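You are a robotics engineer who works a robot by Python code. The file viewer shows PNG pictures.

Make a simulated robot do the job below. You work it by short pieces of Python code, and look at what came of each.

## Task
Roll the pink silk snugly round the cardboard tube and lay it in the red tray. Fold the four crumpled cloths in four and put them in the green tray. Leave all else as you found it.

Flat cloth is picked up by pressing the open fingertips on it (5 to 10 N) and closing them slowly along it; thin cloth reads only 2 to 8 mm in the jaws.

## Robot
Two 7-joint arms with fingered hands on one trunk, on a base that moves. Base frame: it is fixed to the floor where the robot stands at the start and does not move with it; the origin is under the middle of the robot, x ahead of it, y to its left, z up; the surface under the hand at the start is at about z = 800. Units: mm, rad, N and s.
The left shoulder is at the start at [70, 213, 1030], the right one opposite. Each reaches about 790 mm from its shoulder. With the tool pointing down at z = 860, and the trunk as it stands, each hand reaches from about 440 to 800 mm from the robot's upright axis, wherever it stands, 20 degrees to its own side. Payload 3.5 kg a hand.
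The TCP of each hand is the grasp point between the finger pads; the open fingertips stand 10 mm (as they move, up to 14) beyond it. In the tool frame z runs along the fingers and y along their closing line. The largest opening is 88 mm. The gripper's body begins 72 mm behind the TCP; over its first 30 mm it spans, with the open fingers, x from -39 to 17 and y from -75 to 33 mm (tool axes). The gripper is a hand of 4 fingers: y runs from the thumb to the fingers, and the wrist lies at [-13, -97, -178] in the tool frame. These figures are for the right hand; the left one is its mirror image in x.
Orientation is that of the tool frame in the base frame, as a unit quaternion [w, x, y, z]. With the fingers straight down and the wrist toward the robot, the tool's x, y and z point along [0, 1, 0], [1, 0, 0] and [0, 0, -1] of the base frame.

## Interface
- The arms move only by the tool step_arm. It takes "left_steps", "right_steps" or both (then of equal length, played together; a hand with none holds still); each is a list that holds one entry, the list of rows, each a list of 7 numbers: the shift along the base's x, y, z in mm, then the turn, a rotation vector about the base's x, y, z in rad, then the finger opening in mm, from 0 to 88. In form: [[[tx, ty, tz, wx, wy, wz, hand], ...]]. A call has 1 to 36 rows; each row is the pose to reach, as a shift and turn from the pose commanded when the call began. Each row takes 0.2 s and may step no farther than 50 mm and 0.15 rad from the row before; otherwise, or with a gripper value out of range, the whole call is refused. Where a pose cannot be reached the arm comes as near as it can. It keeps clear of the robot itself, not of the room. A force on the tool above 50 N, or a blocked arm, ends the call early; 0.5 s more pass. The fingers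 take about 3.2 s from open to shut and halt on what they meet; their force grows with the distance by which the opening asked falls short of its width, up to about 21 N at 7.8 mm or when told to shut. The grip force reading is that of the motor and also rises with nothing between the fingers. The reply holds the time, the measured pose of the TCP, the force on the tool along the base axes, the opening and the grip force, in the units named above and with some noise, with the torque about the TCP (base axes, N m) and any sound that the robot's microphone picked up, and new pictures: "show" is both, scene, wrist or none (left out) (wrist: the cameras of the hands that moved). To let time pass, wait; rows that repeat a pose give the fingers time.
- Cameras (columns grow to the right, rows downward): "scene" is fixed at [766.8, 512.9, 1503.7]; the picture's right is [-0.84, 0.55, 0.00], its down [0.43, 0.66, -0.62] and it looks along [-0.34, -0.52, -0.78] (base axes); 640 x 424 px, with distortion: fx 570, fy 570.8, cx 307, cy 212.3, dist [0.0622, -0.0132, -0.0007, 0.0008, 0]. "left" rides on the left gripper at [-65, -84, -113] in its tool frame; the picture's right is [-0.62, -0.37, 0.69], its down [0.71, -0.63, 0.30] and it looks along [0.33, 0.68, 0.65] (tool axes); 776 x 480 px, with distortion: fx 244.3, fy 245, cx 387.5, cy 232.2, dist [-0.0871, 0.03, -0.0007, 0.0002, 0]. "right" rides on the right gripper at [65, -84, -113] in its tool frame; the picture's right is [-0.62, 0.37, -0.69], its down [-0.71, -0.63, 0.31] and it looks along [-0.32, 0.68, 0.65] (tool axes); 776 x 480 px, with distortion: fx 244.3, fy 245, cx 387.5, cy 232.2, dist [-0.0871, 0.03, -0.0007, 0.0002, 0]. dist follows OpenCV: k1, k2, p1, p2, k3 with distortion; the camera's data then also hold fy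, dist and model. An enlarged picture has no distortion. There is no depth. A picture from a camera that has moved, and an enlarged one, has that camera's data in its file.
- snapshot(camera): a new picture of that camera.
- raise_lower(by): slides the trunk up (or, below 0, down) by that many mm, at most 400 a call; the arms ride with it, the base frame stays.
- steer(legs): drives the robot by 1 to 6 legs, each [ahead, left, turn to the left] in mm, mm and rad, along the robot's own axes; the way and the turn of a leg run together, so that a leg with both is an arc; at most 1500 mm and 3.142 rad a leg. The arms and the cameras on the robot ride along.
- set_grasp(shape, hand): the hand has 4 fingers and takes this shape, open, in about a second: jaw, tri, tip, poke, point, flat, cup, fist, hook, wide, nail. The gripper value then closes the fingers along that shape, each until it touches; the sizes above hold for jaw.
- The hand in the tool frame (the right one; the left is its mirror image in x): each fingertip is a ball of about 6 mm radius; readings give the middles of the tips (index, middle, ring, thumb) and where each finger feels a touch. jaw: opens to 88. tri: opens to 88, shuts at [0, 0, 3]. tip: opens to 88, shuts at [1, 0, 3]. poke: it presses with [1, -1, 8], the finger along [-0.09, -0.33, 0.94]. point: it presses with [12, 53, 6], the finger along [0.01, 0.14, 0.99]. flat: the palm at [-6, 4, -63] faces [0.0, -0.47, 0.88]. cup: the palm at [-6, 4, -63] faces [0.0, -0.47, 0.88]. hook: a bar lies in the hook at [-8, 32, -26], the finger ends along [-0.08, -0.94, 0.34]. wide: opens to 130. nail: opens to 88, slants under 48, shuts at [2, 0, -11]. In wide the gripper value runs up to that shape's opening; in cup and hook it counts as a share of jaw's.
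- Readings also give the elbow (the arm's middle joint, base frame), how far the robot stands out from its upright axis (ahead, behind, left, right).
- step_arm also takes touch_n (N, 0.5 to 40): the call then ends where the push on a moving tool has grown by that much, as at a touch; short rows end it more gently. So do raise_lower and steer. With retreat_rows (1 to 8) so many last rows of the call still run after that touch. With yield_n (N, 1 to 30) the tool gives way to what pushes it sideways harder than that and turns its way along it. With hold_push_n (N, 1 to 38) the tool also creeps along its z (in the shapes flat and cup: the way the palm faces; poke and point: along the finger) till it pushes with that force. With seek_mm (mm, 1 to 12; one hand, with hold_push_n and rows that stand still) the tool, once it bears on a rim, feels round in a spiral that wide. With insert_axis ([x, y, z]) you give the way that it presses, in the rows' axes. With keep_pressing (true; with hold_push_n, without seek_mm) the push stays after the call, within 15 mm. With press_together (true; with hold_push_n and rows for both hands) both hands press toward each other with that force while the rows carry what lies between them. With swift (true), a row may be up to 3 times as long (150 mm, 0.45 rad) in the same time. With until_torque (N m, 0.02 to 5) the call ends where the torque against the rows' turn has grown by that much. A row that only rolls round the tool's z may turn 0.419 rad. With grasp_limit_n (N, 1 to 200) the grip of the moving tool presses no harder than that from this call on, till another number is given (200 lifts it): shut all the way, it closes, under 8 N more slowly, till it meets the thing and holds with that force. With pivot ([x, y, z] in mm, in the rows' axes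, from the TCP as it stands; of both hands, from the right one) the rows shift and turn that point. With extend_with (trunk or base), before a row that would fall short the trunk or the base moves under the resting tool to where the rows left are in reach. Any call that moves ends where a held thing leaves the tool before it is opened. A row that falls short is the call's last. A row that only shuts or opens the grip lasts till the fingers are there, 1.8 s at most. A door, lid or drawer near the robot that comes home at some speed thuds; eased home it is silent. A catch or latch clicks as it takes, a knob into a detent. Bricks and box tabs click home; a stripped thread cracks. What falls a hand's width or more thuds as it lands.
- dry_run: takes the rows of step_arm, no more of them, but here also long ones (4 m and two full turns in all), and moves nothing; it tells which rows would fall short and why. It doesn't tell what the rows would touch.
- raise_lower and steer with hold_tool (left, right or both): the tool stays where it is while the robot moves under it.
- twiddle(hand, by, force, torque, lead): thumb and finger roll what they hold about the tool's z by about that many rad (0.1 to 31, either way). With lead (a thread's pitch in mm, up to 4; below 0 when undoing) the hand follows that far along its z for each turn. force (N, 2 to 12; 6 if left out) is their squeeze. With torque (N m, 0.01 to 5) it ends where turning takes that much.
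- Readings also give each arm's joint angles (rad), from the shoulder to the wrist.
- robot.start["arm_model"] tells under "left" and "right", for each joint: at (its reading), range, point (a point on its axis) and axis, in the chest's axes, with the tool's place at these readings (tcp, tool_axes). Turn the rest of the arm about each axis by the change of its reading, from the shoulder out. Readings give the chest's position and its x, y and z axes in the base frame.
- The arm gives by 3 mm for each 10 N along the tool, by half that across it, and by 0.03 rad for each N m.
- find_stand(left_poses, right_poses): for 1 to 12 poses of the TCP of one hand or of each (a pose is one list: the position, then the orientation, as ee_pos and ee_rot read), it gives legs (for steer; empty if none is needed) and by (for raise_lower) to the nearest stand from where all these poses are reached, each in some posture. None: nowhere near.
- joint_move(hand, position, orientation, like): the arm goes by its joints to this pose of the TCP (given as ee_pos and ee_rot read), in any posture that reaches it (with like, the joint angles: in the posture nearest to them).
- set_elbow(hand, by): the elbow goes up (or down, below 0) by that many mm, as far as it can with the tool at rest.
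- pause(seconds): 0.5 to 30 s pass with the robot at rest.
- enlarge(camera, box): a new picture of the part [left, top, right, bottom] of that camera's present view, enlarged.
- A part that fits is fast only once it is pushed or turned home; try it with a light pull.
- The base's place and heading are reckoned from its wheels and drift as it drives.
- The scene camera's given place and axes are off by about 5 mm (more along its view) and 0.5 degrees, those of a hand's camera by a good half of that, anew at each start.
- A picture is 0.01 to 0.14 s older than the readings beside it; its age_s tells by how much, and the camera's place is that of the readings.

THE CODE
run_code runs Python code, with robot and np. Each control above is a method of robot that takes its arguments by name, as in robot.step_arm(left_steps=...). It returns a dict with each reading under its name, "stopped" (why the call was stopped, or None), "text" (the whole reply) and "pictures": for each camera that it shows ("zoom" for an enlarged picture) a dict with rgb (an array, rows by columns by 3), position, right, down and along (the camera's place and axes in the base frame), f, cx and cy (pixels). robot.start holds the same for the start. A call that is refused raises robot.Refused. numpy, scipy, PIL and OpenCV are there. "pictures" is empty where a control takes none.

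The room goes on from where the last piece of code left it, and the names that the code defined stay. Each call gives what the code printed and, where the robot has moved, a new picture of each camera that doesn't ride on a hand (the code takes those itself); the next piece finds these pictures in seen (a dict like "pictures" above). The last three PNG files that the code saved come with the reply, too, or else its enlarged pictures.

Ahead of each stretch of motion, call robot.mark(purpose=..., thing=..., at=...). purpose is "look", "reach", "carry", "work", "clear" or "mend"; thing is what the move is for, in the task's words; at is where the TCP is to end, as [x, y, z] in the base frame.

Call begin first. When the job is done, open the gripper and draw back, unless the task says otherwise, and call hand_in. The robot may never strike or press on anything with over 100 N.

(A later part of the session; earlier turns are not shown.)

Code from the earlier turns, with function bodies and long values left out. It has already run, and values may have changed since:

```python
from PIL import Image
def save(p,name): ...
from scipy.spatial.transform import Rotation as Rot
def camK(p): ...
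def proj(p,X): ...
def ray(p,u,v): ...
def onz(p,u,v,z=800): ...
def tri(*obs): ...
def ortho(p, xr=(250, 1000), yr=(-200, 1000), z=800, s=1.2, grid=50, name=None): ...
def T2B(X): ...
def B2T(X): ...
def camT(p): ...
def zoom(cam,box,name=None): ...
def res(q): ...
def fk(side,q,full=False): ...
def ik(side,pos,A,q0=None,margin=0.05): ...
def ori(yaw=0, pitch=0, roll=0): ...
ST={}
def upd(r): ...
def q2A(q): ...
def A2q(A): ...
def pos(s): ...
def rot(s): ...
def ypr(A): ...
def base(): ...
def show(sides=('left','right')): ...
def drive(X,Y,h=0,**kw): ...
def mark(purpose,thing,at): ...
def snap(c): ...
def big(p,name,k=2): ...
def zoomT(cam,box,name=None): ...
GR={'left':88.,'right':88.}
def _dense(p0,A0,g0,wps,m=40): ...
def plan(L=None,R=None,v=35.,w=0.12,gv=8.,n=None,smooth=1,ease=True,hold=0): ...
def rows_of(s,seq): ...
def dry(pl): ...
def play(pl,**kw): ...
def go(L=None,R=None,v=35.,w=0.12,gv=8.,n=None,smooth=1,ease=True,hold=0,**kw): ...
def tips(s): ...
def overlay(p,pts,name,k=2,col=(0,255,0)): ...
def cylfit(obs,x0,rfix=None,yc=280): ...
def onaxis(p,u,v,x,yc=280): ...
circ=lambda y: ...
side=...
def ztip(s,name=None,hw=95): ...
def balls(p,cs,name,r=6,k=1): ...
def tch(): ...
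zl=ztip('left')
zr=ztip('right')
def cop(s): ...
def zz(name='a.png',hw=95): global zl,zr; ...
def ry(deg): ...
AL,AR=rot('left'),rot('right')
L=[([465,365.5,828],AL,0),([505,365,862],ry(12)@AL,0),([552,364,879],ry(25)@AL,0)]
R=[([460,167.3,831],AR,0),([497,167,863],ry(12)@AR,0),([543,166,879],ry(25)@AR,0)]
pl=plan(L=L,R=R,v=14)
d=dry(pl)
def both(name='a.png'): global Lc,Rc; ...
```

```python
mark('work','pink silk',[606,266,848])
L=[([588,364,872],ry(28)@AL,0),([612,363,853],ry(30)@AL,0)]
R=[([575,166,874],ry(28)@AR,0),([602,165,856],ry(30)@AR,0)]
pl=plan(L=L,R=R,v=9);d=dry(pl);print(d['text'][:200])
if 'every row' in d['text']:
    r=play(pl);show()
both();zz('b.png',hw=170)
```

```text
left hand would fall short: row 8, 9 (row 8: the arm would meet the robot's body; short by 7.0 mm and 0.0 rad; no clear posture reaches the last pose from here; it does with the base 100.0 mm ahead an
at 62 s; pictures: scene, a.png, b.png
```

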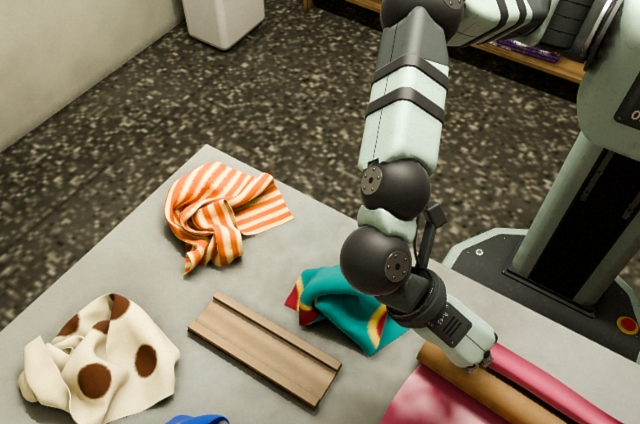

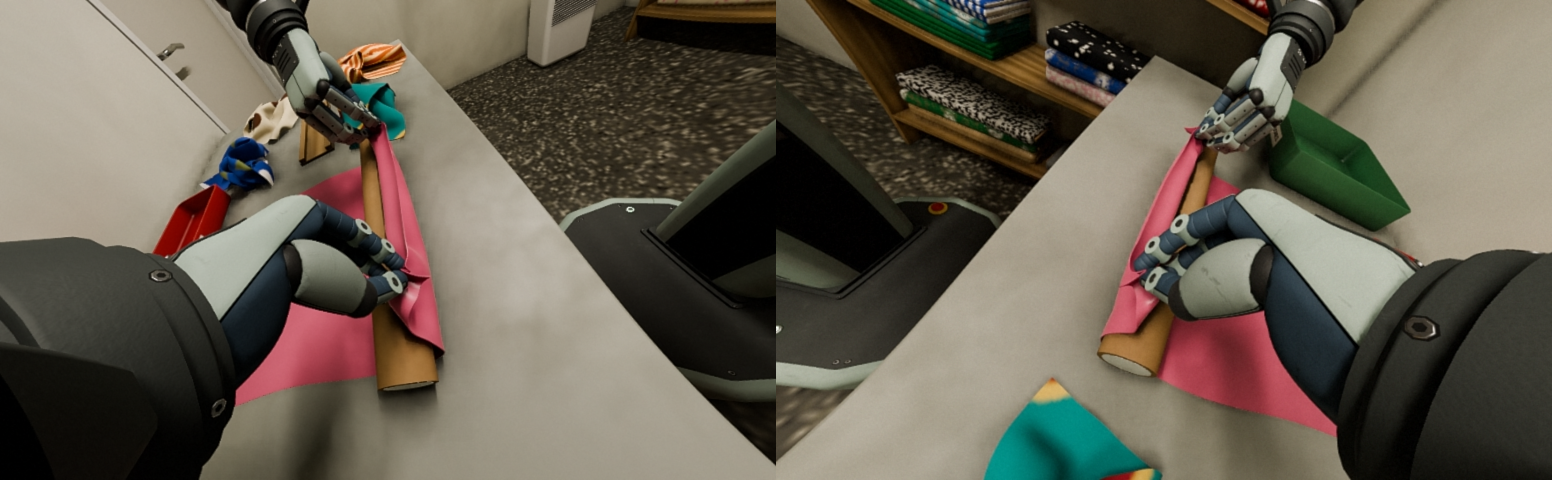

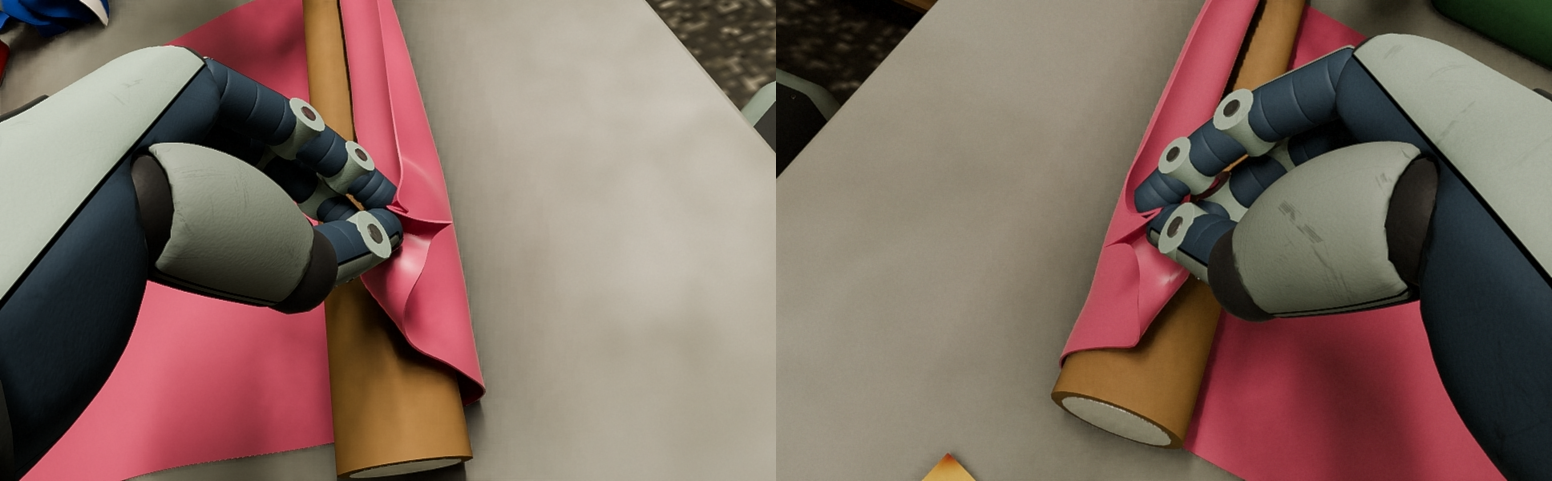

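```python
def ok(pl,verbose=True):
    t=dry(pl)['text'];g='every row is in reach' in t
    if not g and verbose: print('\n'.join(l[:420] for l in t.split('\n') if 'fingertips' not in l))
    return g
for a in (24,20,15):
    L=[([588,364,872],ry(25)@AL,0),([612,363,853],ry(a)@AL,0)]
    R=[([575,166,874],ry(25)@AR,0),([602,165,856],ry(a)@AR,0)]
    pl=plan(L=L,R=R,v=9)
    if ok(pl,False):
        print(a);r=play(pl);show();break
both();zz('b.png',hw=170)
```

```text
24
t 65.1 stopped: None base [1.97190e+01 2.66044e+02 1.00000e-03] chest z 1030.0
  left [611.3 363.4 853.3] [-75.7  -2.3 -23.5] F [ 0.4 -0.1  1.7] w 5.4 g 8.4 q [ 1.8   0.18  0.74  0.63  0.32 -1.39 -1.39]
  right [601.8 164.7 856.4] [80.  -1.5 23.7] F [-0.3  0.   0.3] w 1.8 g 20.8 q [ 1.82  0.19  0.72  0.67  0.23 -1.42 -1.37]
at 65 s; pictures: scene, a.png, b.png
```

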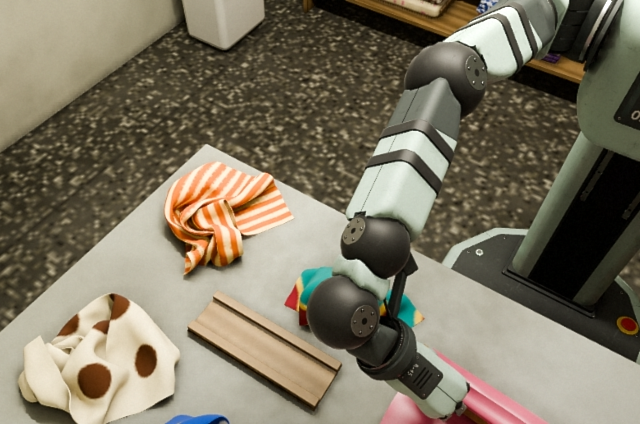

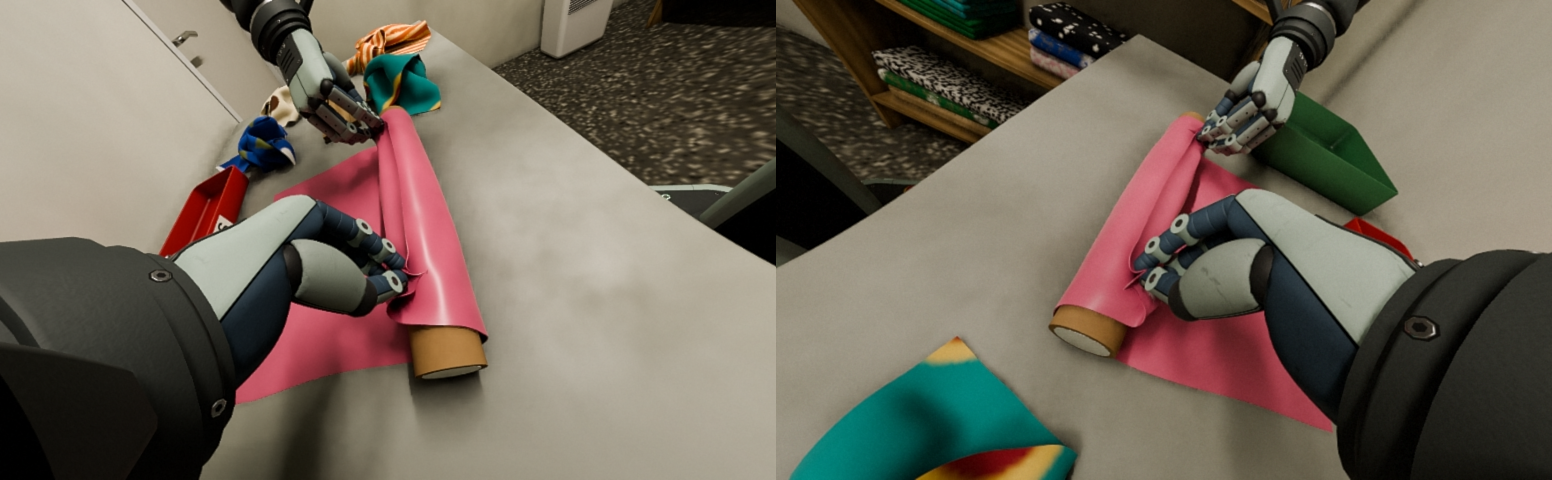

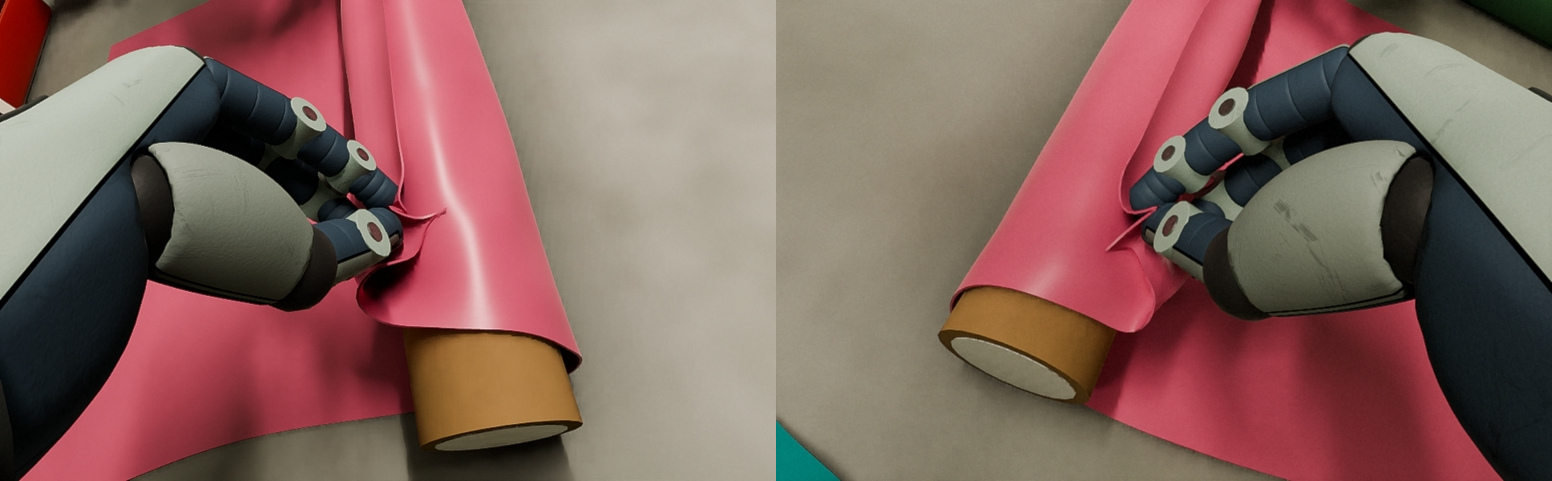

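```python
print(onz(zl,502,437,823),onz(zr,1015-776,369,829));print(tips('left').round(),tips('right').round())
a=zoomT('left',[300,90,480,200]);b=zoomT('right',[330,100,510,210]);side(Image.fromarray(a['rgb']),Image.fromarray(b['rgb']),name='a.png')
```

```text
[601.01187657 417.78883191 823.        ] [579.39125743 121.57336379 829.        ]
[[608. 355. 853.]
 [620. 360. 848.]
 [633. 366. 844.]
 [611. 367. 853.]] [[595. 171. 857.]
 [610. 170. 850.]
 [623. 163. 847.]
 [602. 165. 856.]]
at 65 s; pictures: a.png
```

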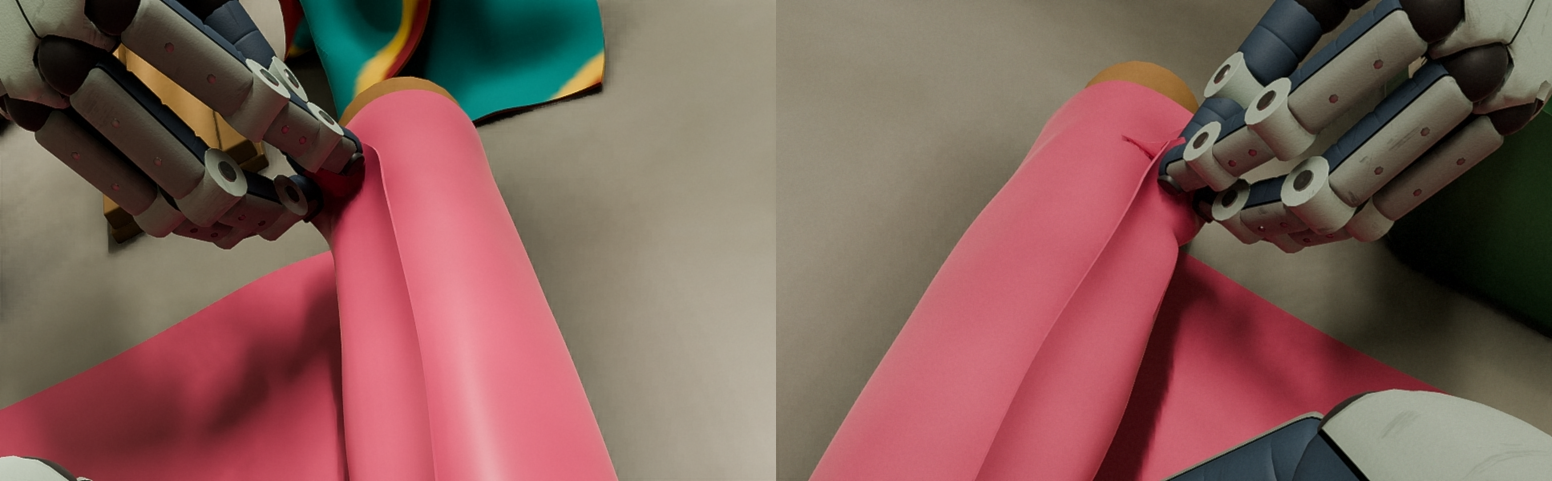

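```python
mark('clear','pink silk',[590,266,930])
r=go(L=[([611,363,857],None,32)],R=[([602,165,860],None,32)],gv=5.5,ease=False)
pl=plan(L=[([608,368,885],ry(20)@AL,45),([580,400,925],ori(-45,10),70)],R=[([598,160,888],ry(20)@AR,45),([570,130,928],ori(45,10),70)],v=22)
if ok(pl): r=play(pl)
show();both();zz('b.png',hw=200)
```

```text
t 71.0 stopped: None base [1.97190e+01 2.66044e+02 1.00000e-03] chest z 1030.7
  left [579.1 399.8 926.3] [-45.1  10.    0.1] F [ 0.6  0.1 -0.4] w 70.6 g 0.1 q [ 2.24  0.79  0.97  1.79  0.54 -0.2  -1.19]
  right [569.4 130.3 927.8] [44.8  9.8 -0.3] F [ 0.   0.  -0.1] w 72.2 g 0.0 q [ 2.33  0.77  0.85  1.84  0.47 -0.2  -1.13]
at 71 s; pictures: scene, a.png, b.png
```

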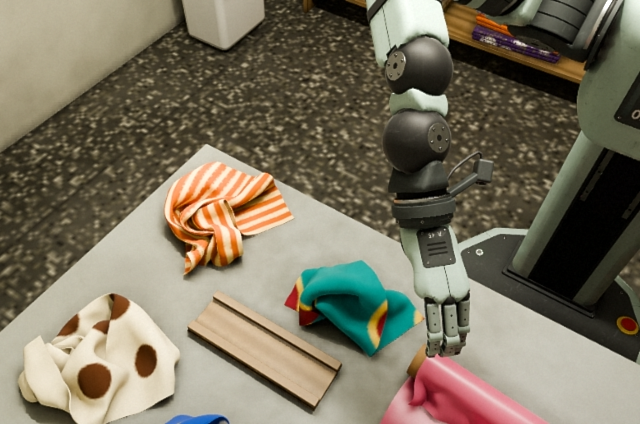

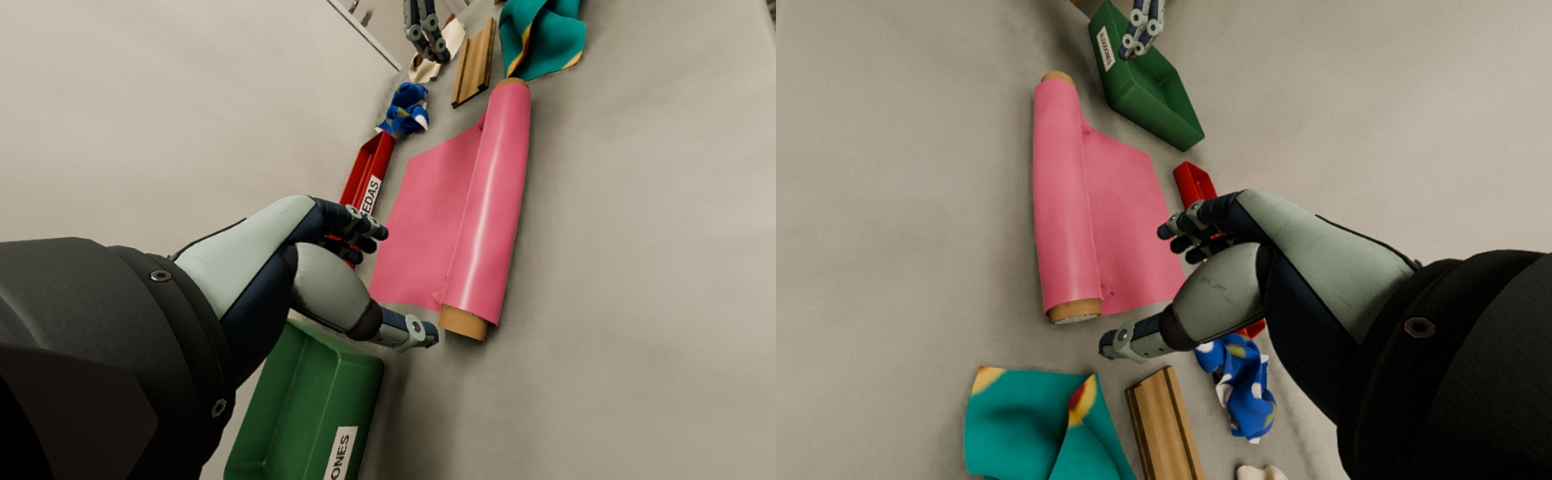

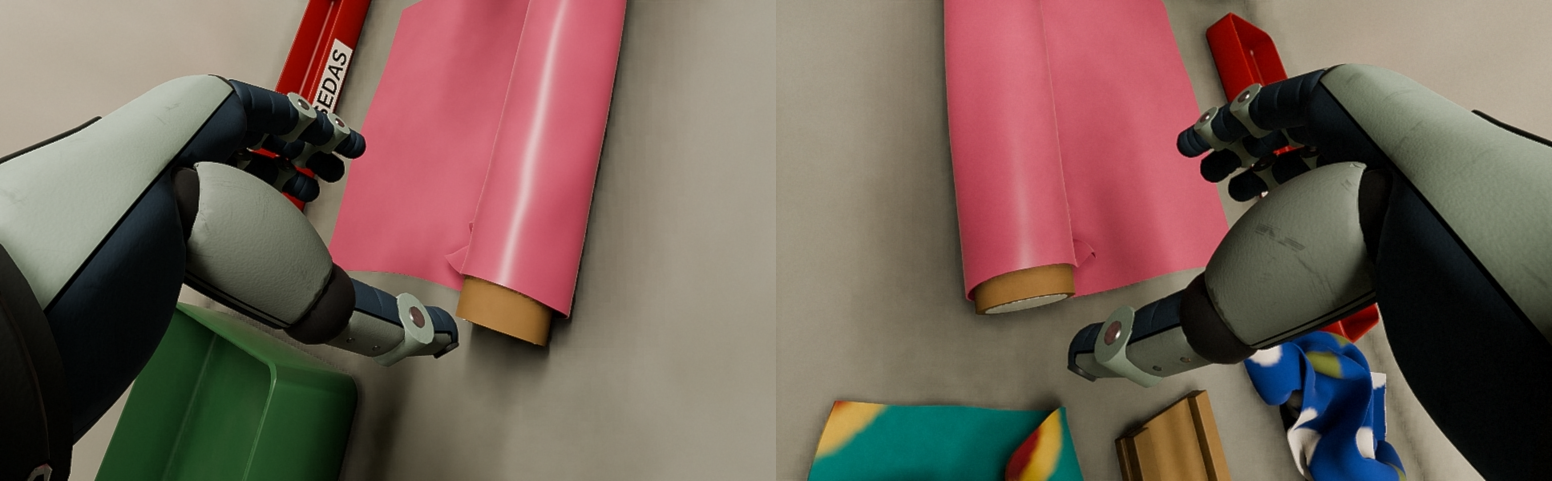

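```python
a=zoomT('scene',[380,335,515,424]);big(a,'a.png')
b=zoomT('left',[400,262,530,345]);c=zoomT('right',[245,262,375,345]);side(Image.fromarray(b['rgb']),Image.fromarray(c['rgb']),name='b.png')
side(ortho(Lc,xr=(520,860),yr=(100,460),z=800,s=2,grid=20),ortho(Rc,xr=(520,860),yr=(100,460),z=806,s=2,grid=20),name='c.png')
```

```text
at 71 s; pictures: a.png, b.png, c.png
```

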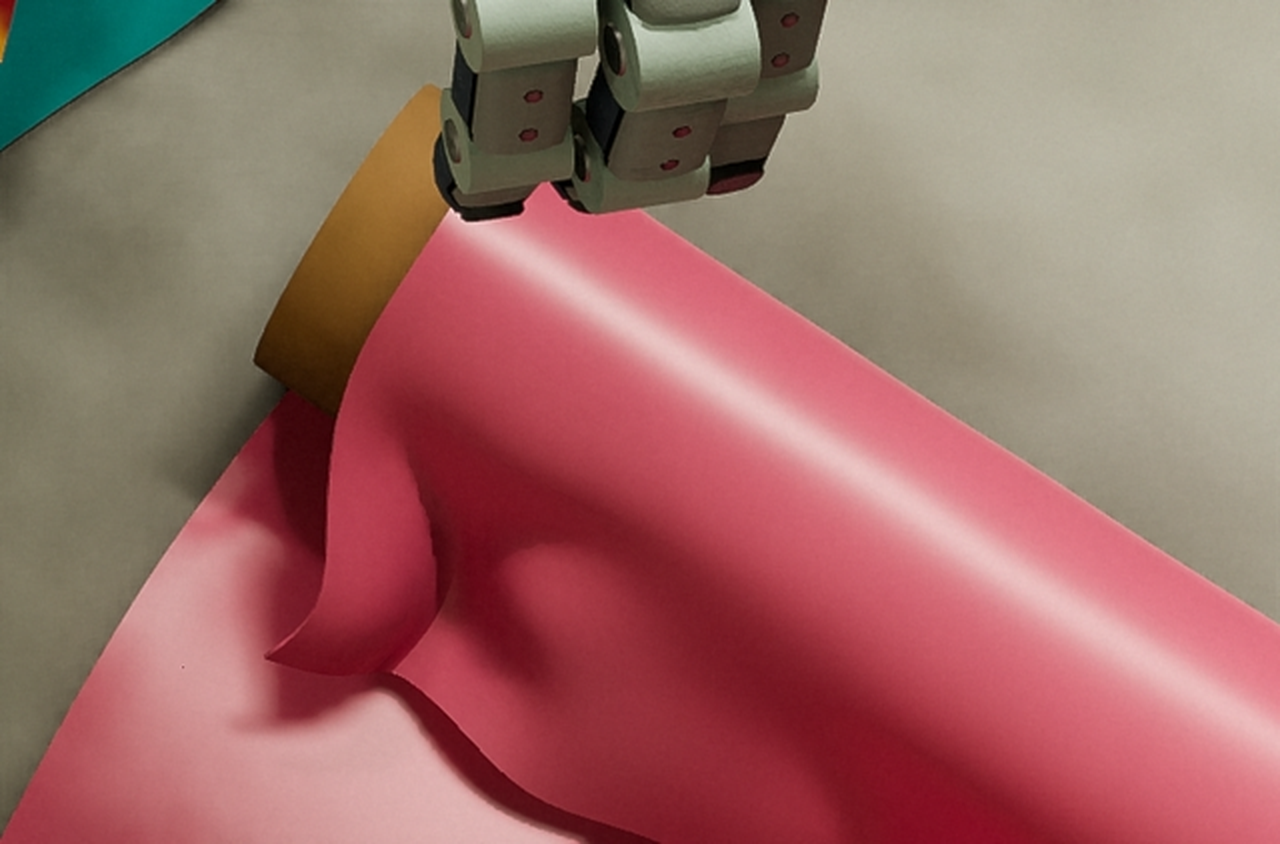

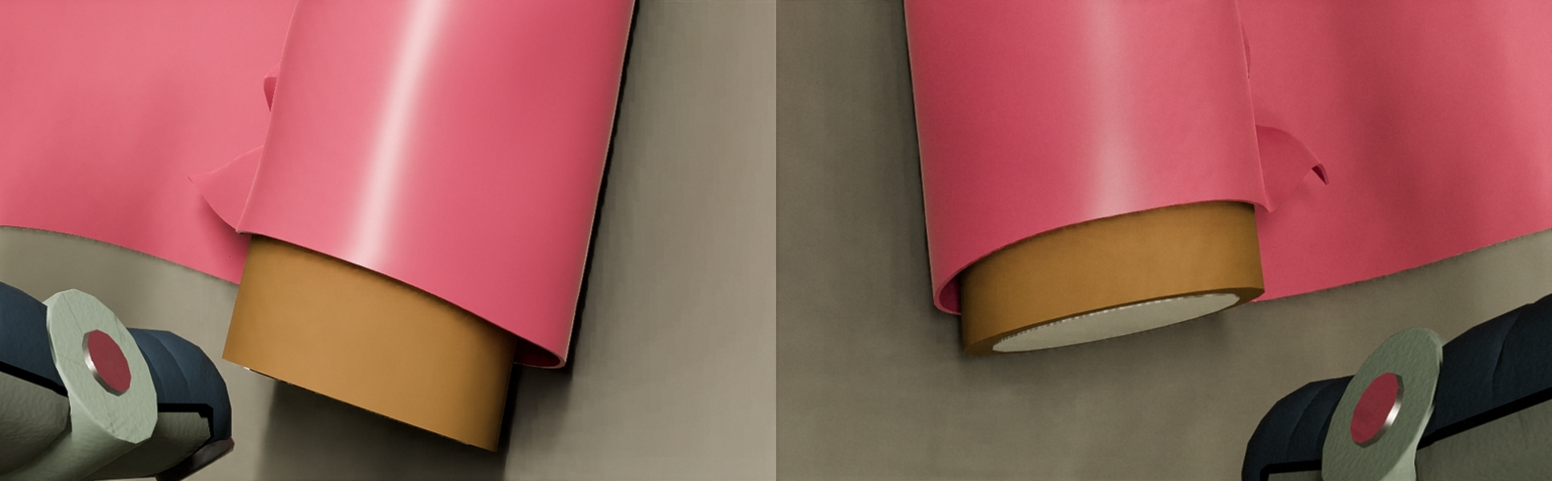

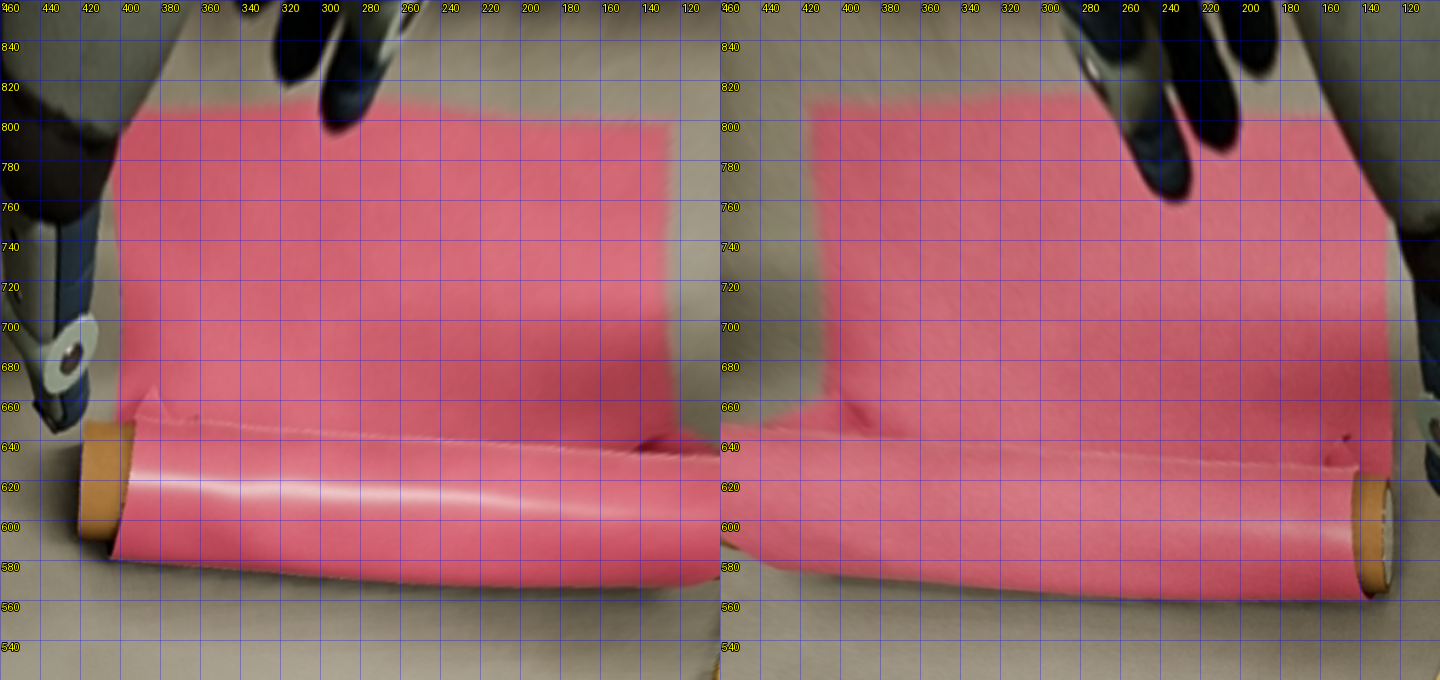

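```python
show()
mark('reach','cardboard tube',[532,268,791])
r=upd(robot.set_grasp(shape='flat',hand='right'));GR['right']=88.;print(ST['right_fingertips'],ST['right_gripper_width'])
pl=plan(R=[([545,220,880],ori(15,24),88),([532,272,825],ori(-3,28),88)],L=[([600,470,925],ori(-65,15),70),([640,505,915],ori(-80,20),70)],v=28)
if ok(pl): r=play(pl)
show();both();print(tips('right').round(),B2T(ST['left_elbow']),B2T(ST['right_elbow']))
```

```text
t 71.0 stopped: None base [1.97190e+01 2.66044e+02 1.00000e-03] chest z 1030.7
  left [579.1 399.8 926.3] [-45.1  10.    0.1] F [ 0.6  0.1 -0.4] w 70.6 g 0.1 q [ 2.24  0.79  0.97  1.79  0.54 -0.2  -1.19]
  right [569.4 130.3 927.8] [44.8  9.8 -0.3] F [ 0.   0.  -0.1] w 72.2 g 0.0 q [ 2.33  0.77  0.85  1.84  0.47 -0.2  -1.13]
[[10.5, 80.5, -20.1], [-9.4, 87.1, -14.6], [-27.1, 76.0, -14.9], [39.4, 43.6, -38.5]] 80.6
t 74.9 stopped: None base [1.96800e+01 2.65952e+02 1.00000e-03] chest z 1030.5
  left [639.9 505.6 914.2] [-79.6  20.2  -0. ] F [ 0.4  0.6 -0.4] w 70.6 g 0.0 q [ 1.9   0.66  0.9   0.84  0.17 -1.28 -1.76]
  right [532.9 272.7 825.1] [-2.8 28.1 -0.2] F [ 0.   0.1 -0.1] w 0.0 g 0.1 q [ 2.1  -0.28  0.89  1.94  1.39  0.68  0.82]
[[595. 280. 881.]
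 [603. 260. 882.]
 [594. 242. 882.]
 [559. 305. 882.]] [ 330.16016186  639.86207695 1092.9       ] [ 338.19909791  154.10574348 1156.        ]
at 75 s; pictures: scene, a.png
```

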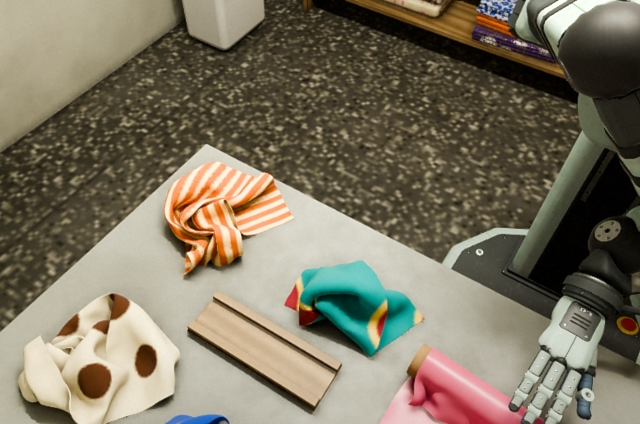

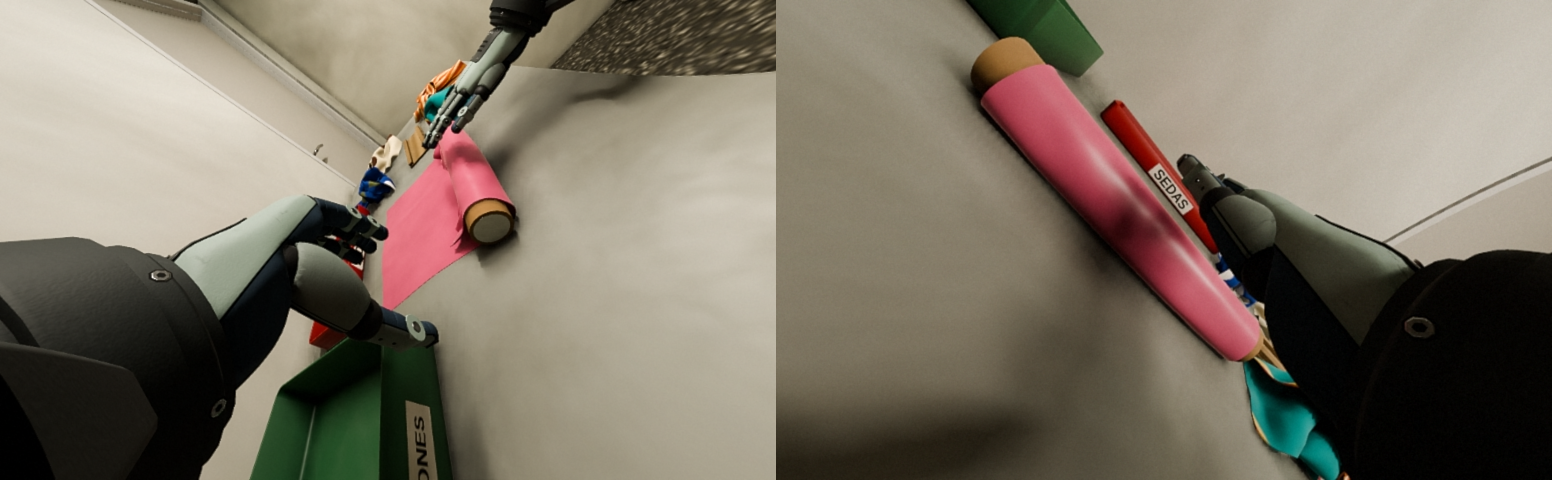

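```python
a=zoomT('left',[385,20,585,160]);b=zoomT('left',[420,175,550,265]);side(Image.fromarray(a['rgb']),Image.fromarray(b['rgb']),name='a.png')
print(onz(Lc,491,226,823))
```

```text
[600.87354467 412.85957977 823.        ]
at 75 s; pictures: a.png
```

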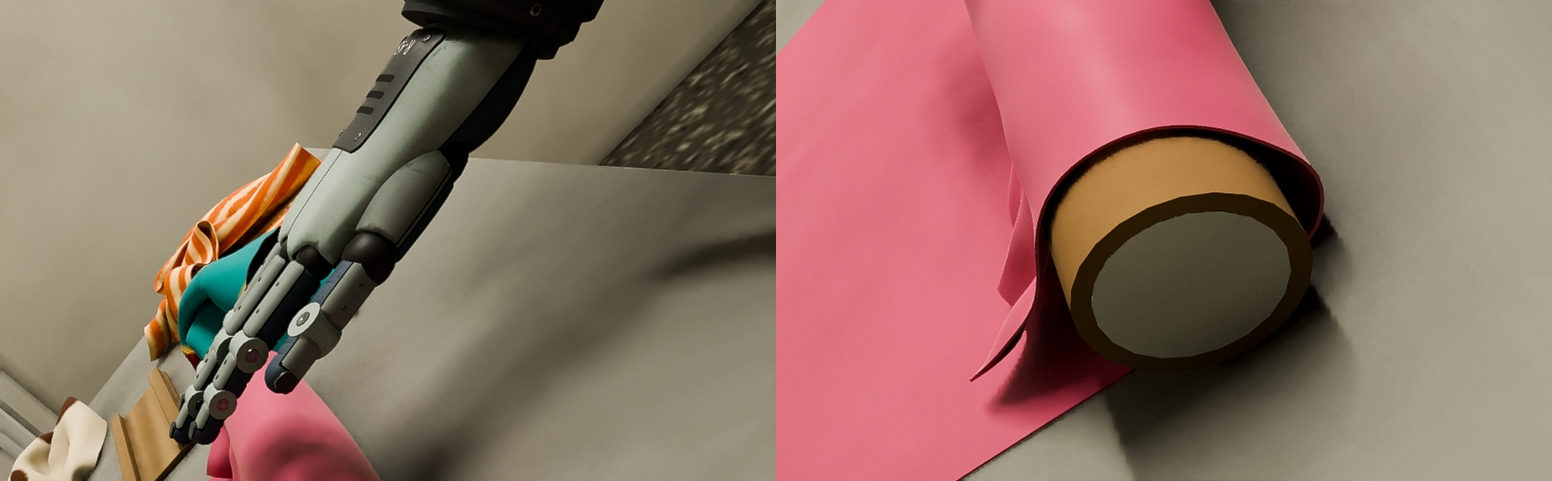

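```python
mark('work','pink silk',[577,270,798])
r=go(R=[([537,272,804],ori(-3,28),88)],v=10)
r=go(R=[(None,None,88)],n=4,ease=False,hold_push_n=3);show(['right']);tch()
i1=Image.fromarray(zoomT('left',[400,150,560,265])['rgb'])
p=pos('right');r=go(R=[(p+[36,-2,0],None,88)],v=7,hold_push_n=3);show(['right']);tch()
i2=Image.fromarray(zoomT('left',[400,150,560,265])['rgb']);side(i1,i2,name='a.png')
big(zoomT('scene',[380,335,560,424]),'b.png')
```

```text
t 77.1 stopped: None base [1.96800e+01 2.65952e+02 1.00000e-03] chest z 1030.2
  right [536.7 272.  799.1] [-3.4 27.7  0.3] F [ 0.  -0.2 -0.1] w 0.0 g 0.1 q [ 2.08 -0.34  0.8   1.9   1.31  0.69  0.85]
   left tips [[-4.9, 40.7, 3.6], [8.6, 40.7, 4.0], [23.8, 40.8, 0.6], [0.0, -40.5, 1.9]] [] M [-0.078 -0.036  0.019] cop None
   right tips [[10.1, 80.9, -20.2], [-9.0, 89.2, -16.4], [-27.4, 81.6, -20.5], [33.8, 48.3, -38.9]] [] M [-0.02   0.027  0.003] cop None
t 79.0 stopped: None base [1.97190e+01 2.66044e+02 1.00000e-03] chest z 1030.2
  right [572.2 269.9 794.3] [-3.5 28.   0.5] F [-0.1  0.1  3.5] w 0.0 g 0.0 q [ 2.05 -0.3   0.74  1.78  1.16  0.7   0.67]
   left tips [[-4.9, 40.7, 3.6], [8.6, 40.7, 4.0], [23.8, 40.8, 0.6], [0.0, -40.5, 1.9]] [] M [-0.058 -0.05   0.024] cop None
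   right tips [[10.1, 80.9, -20.2], [-9.0, 89.2, -16.4], [-27.4, 81.6, -20.5], [34.2, 48.0, -40.3]] ['right_touch: [-, -, -, [32.6, 45.0, -34.8]]'] M [-0.107  0.107  0.056] cop [33.9 29.3]
at 79 s; pictures: scene, a.png, b.png
```

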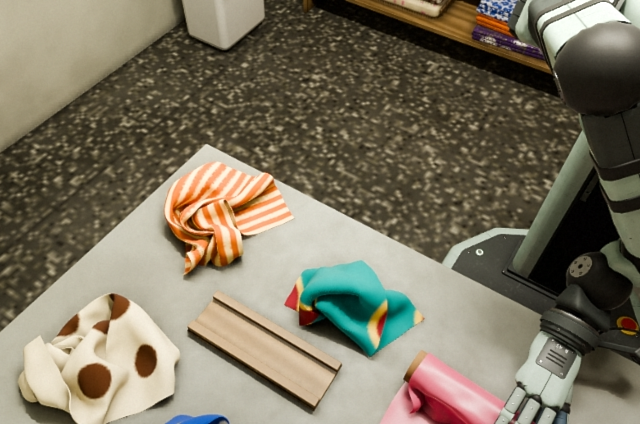

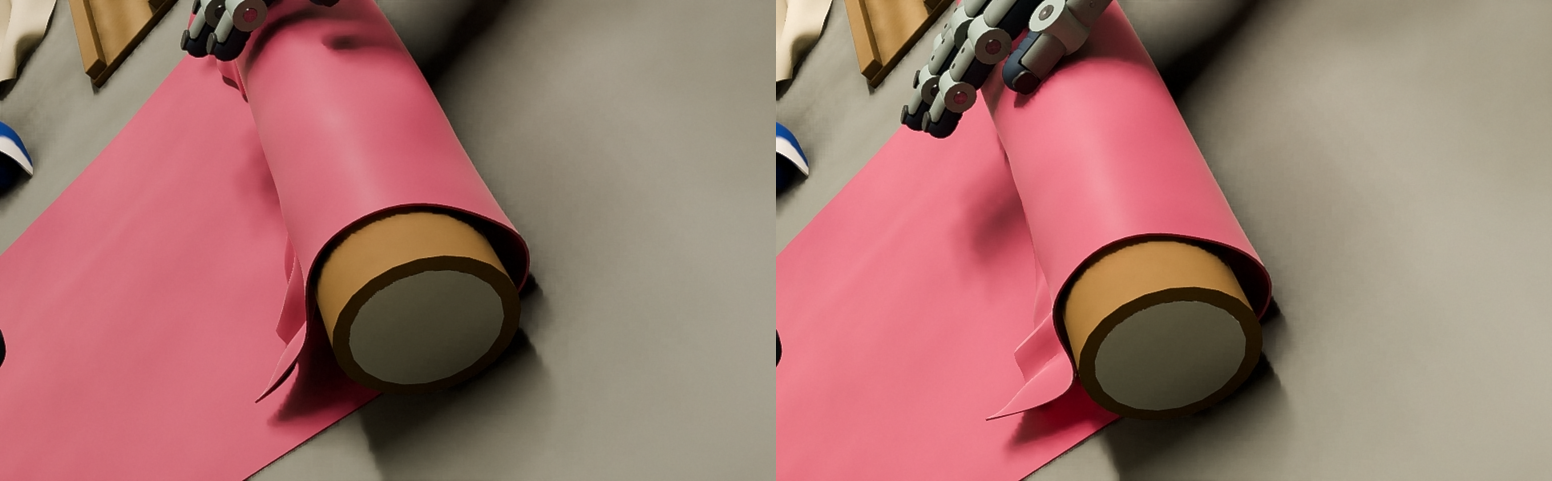

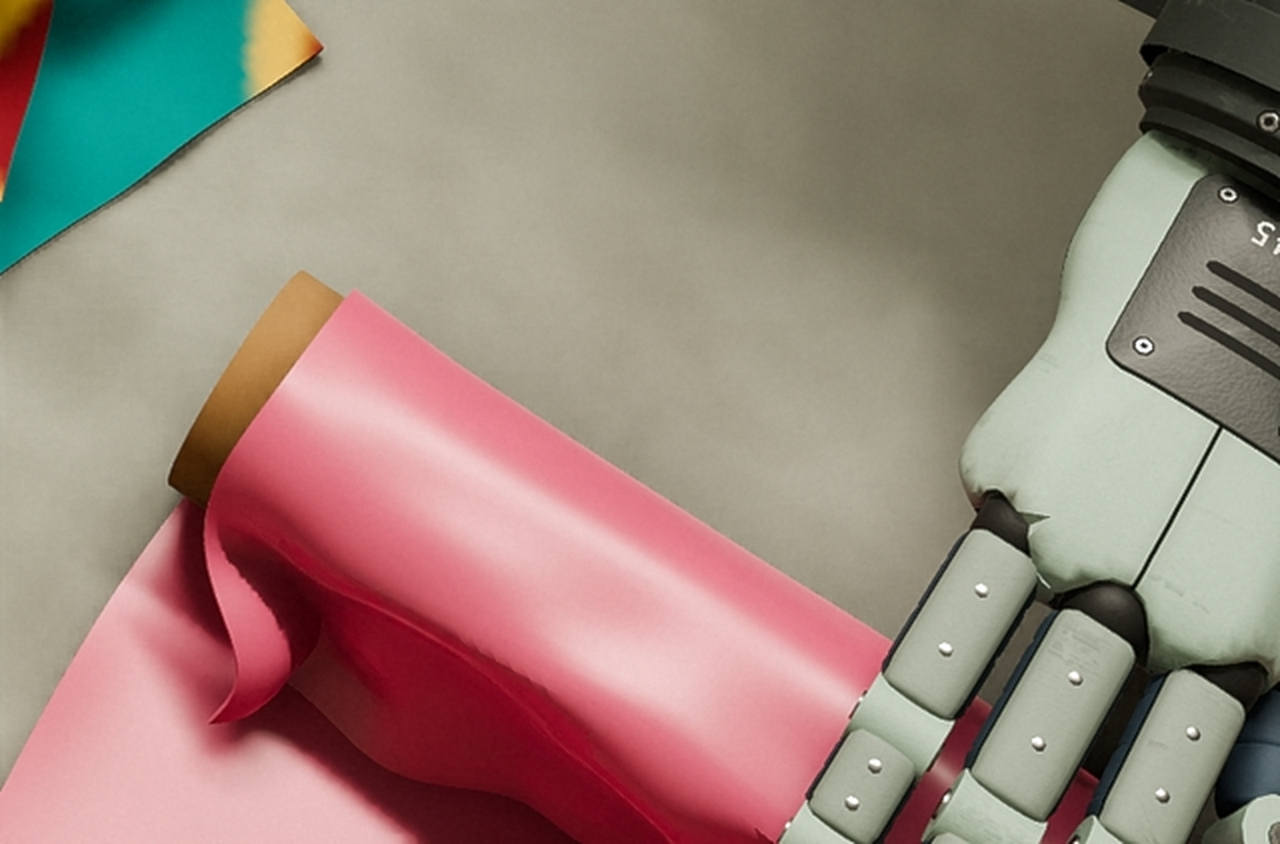

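```python
p=pos('right');r=go(R=[(p+[44,-2.5,0],None,88)],v=8,hold_push_n=4);show(['right']);tch()
i1=Image.fromarray(zoomT('left',[380,150,560,285])['rgb'])
i2=Image.fromarray(zoomT('scene',[370,345,500,424])['rgb']);side(i1,i2,name='a.png')
```

```text
t 80.9 stopped: None base [1.96800e+01 2.65952e+02 1.00000e-03] chest z 1030.2
  right [616.7 267.1 797.2] [-3.7 28.   0.7] F [-0.1 -1.4  5.1] w 0.0 g 0.0 q [ 2.04 -0.26  0.67  1.63  0.97  0.66  0.46]
   left tips [[-4.9, 40.7, 3.6], [8.6, 40.7, 4.0], [23.8, 40.8, 0.6], [0.0, -40.5, 1.9]] [] M [-0.075 -0.02   0.014] cop None
   right tips [[10.1, 80.9, -20.2], [-9.0, 89.2, -16.4], [-27.4, 81.6, -20.5], [34.1, 46.8, -39.0]] ['right_touch: [-, -, -, [25.4, 21.7, -47.1]]'] M [-0.036  0.19   0.112] cop [44.7  2.8]
at 81 s; pictures: scene, a.png
```

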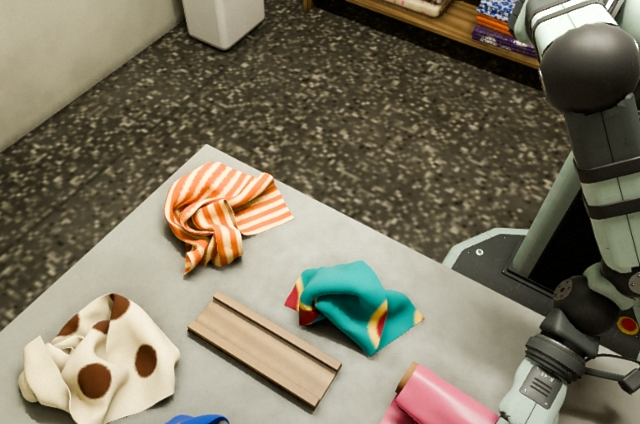

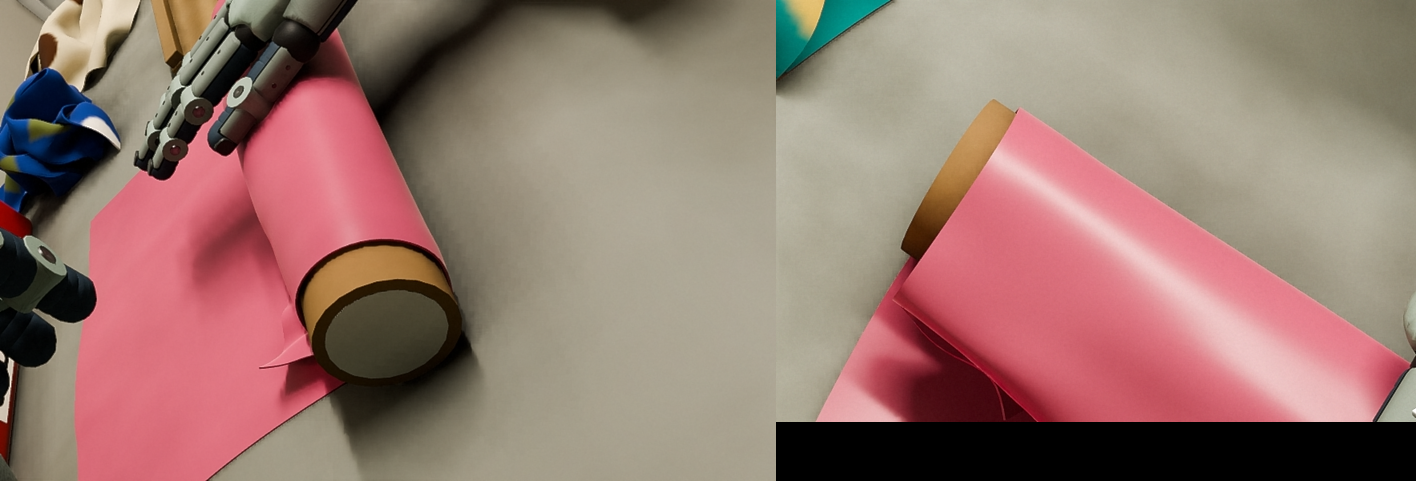

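```python
mark('work','pink silk',[720,262,798])
p=pos('right');pl=plan(R=[(p+[104,-6,0],None,88)],v=12)
if ok(pl): r=play(pl,hold_push_n=4)
show(['right']);tch()
Lc=snap('left');Rc=snap('right')
i1=Image.fromarray(zoomT('left',[340,150,540,320])['rgb']);side(i1,Image.fromarray(Rc['rgb']),name='a.png')
```

```text
t 83.4 stopped: None base [1.96800e+01 2.65952e+02 1.00000e-03] chest z 1030.2
  right [720.9 261.8 797.3] [-3.1 28.   0.3] F [ 0.3 -0.1  3.5] w 0.0 g 0.1 q [ 1.9  -0.26  0.5   1.15  0.63  0.44  0.1 ]
   left tips [[-4.9, 40.7, 3.6], [8.6, 40.7, 4.0], [23.8, 40.8, 0.6], [0.0, -40.5, 1.9]] [] M [-0.086 -0.045  0.026] cop None
   right tips [[10.1, 80.9, -20.2], [-9.0, 89.2, -16.4], [-27.4, 81.6, -20.5], [32.6, 47.8, -39.8]] ['right_touch: [-, -, -, [8.1, -22.9, -70.2]]'] M [0.182 0.049 0.027] cop [ 16.8 -67.9]
at 83 s; pictures: scene, a.png
```

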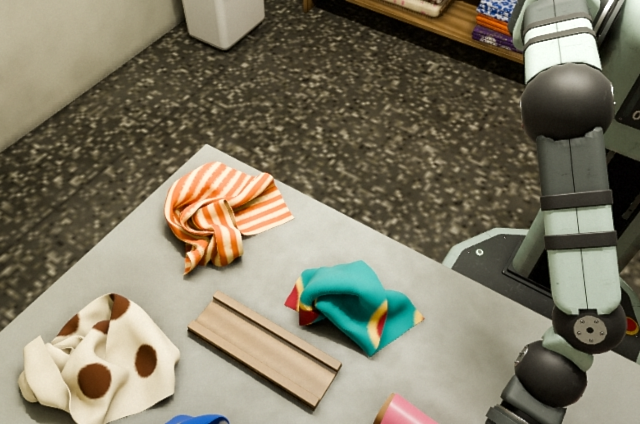

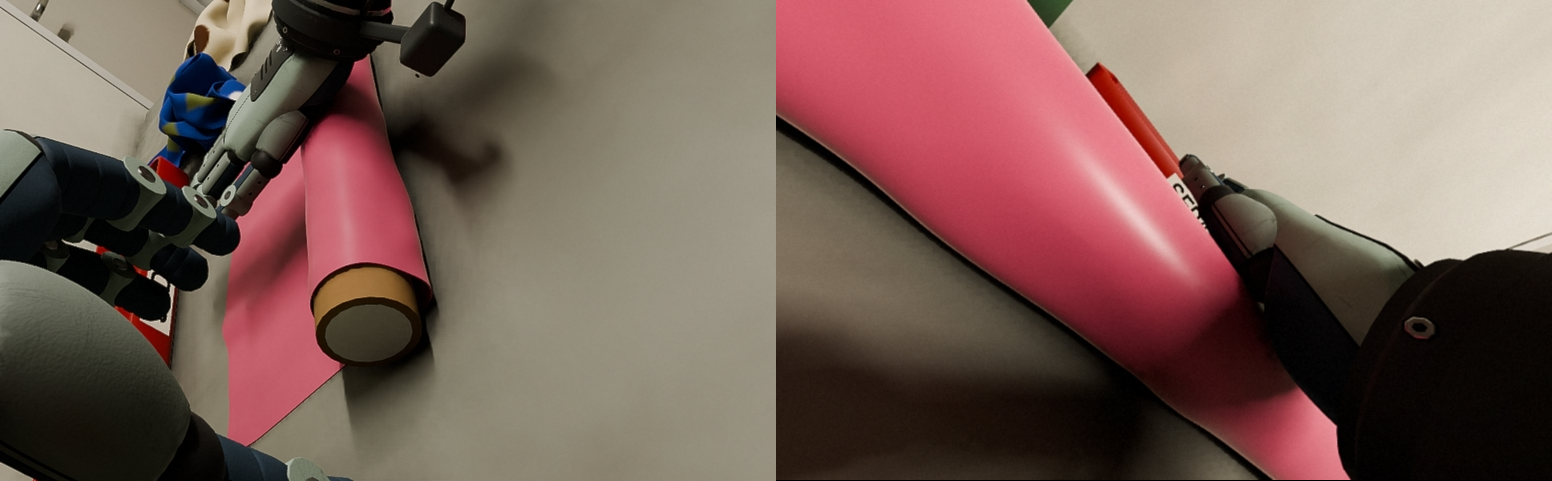

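```python
mark('work','pink silk',[775,256,798])
pl=plan(R=[([721,262,816],None,88),([628,264,818],None,88),([622,264,803],None,88)],v=22)
if ok(pl): r=play(pl)
show(['right'])
Lc=snap('left');a=zoomT('left',[340,150,540,320]);save(a,'a.png')
for x in (770,785,800): print(x,ok(plan(R=[([x,255,797],None,88)]),False))
```

```text
t 85.5 stopped: None base [1.97190e+01 2.66044e+02 1.00000e-03] chest z 1030.7
  right [621.3 263.2 801.4] [-2.9 28.2  0.1] F [ 0.1 -0.   0. ] w 0.0 g 0.1 q [ 2.03 -0.21  0.7   1.63  0.97  0.69  0.39]
770 True
785 True
800 True
at 86 s; pictures: scene, a.png
```

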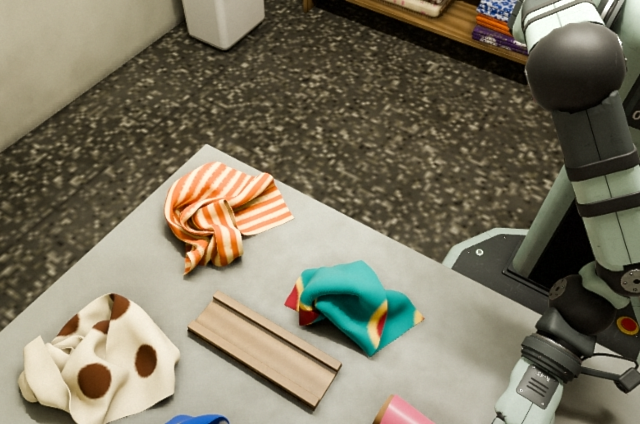

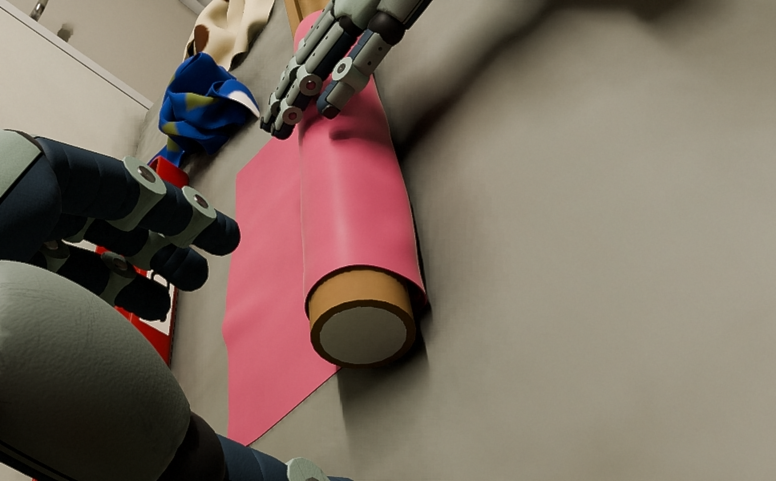

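```python
r=go(R=[(None,None,88)],n=4,ease=False,hold_push_n=4);show(['right'])
p=pos('right');pl=plan(R=[([798,254,p[2]],None,88)],v=13)
if ok(pl): r=play(pl,hold_push_n=4)
show(['right']);tch();both()
big(zoomT('left',[280,150,480,320]),'b.png')
```

```text
t 86.6 stopped: None base [1.97190e+01 2.66044e+02 1.00000e-03] chest z 1030.7
  right [621.2 263.5 795.1] [-2.9 28.2  0.1] F [0.2 0.  0.4] w 0.0 g 0.2 q [ 2.01 -0.22  0.69  1.62  0.96  0.7   0.4 ]
t 90.1 stopped: None base [1.96800e+01 2.65952e+02 1.00000e-03] chest z 1024.0
  right [800.5 255.1 797.5] [-3.2 27.7  0.5] F [ 0.1 -1.   2.8] w 0.0 g 0.1 q [ 1.5  -0.36  0.37  0.23  0.49 -0.   -0.22]
   left tips [[-4.9, 40.7, 3.6], [8.6, 40.7, 4.0], [23.8, 40.8, 0.6], [0.0, -40.5, 1.9]] [] M [-0.089 -0.058  0.022] cop None
   right tips [[9.8, 80.5, -21.2], [-9.0, 89.2, -16.4], [-27.4, 81.6, -20.5], [35.3, 47.7, -40.0]] [] M [0.124 0.105 0.011] cop [ 47.8 -57.4]
at 90 s; pictures: scene, a.png, b.png
```

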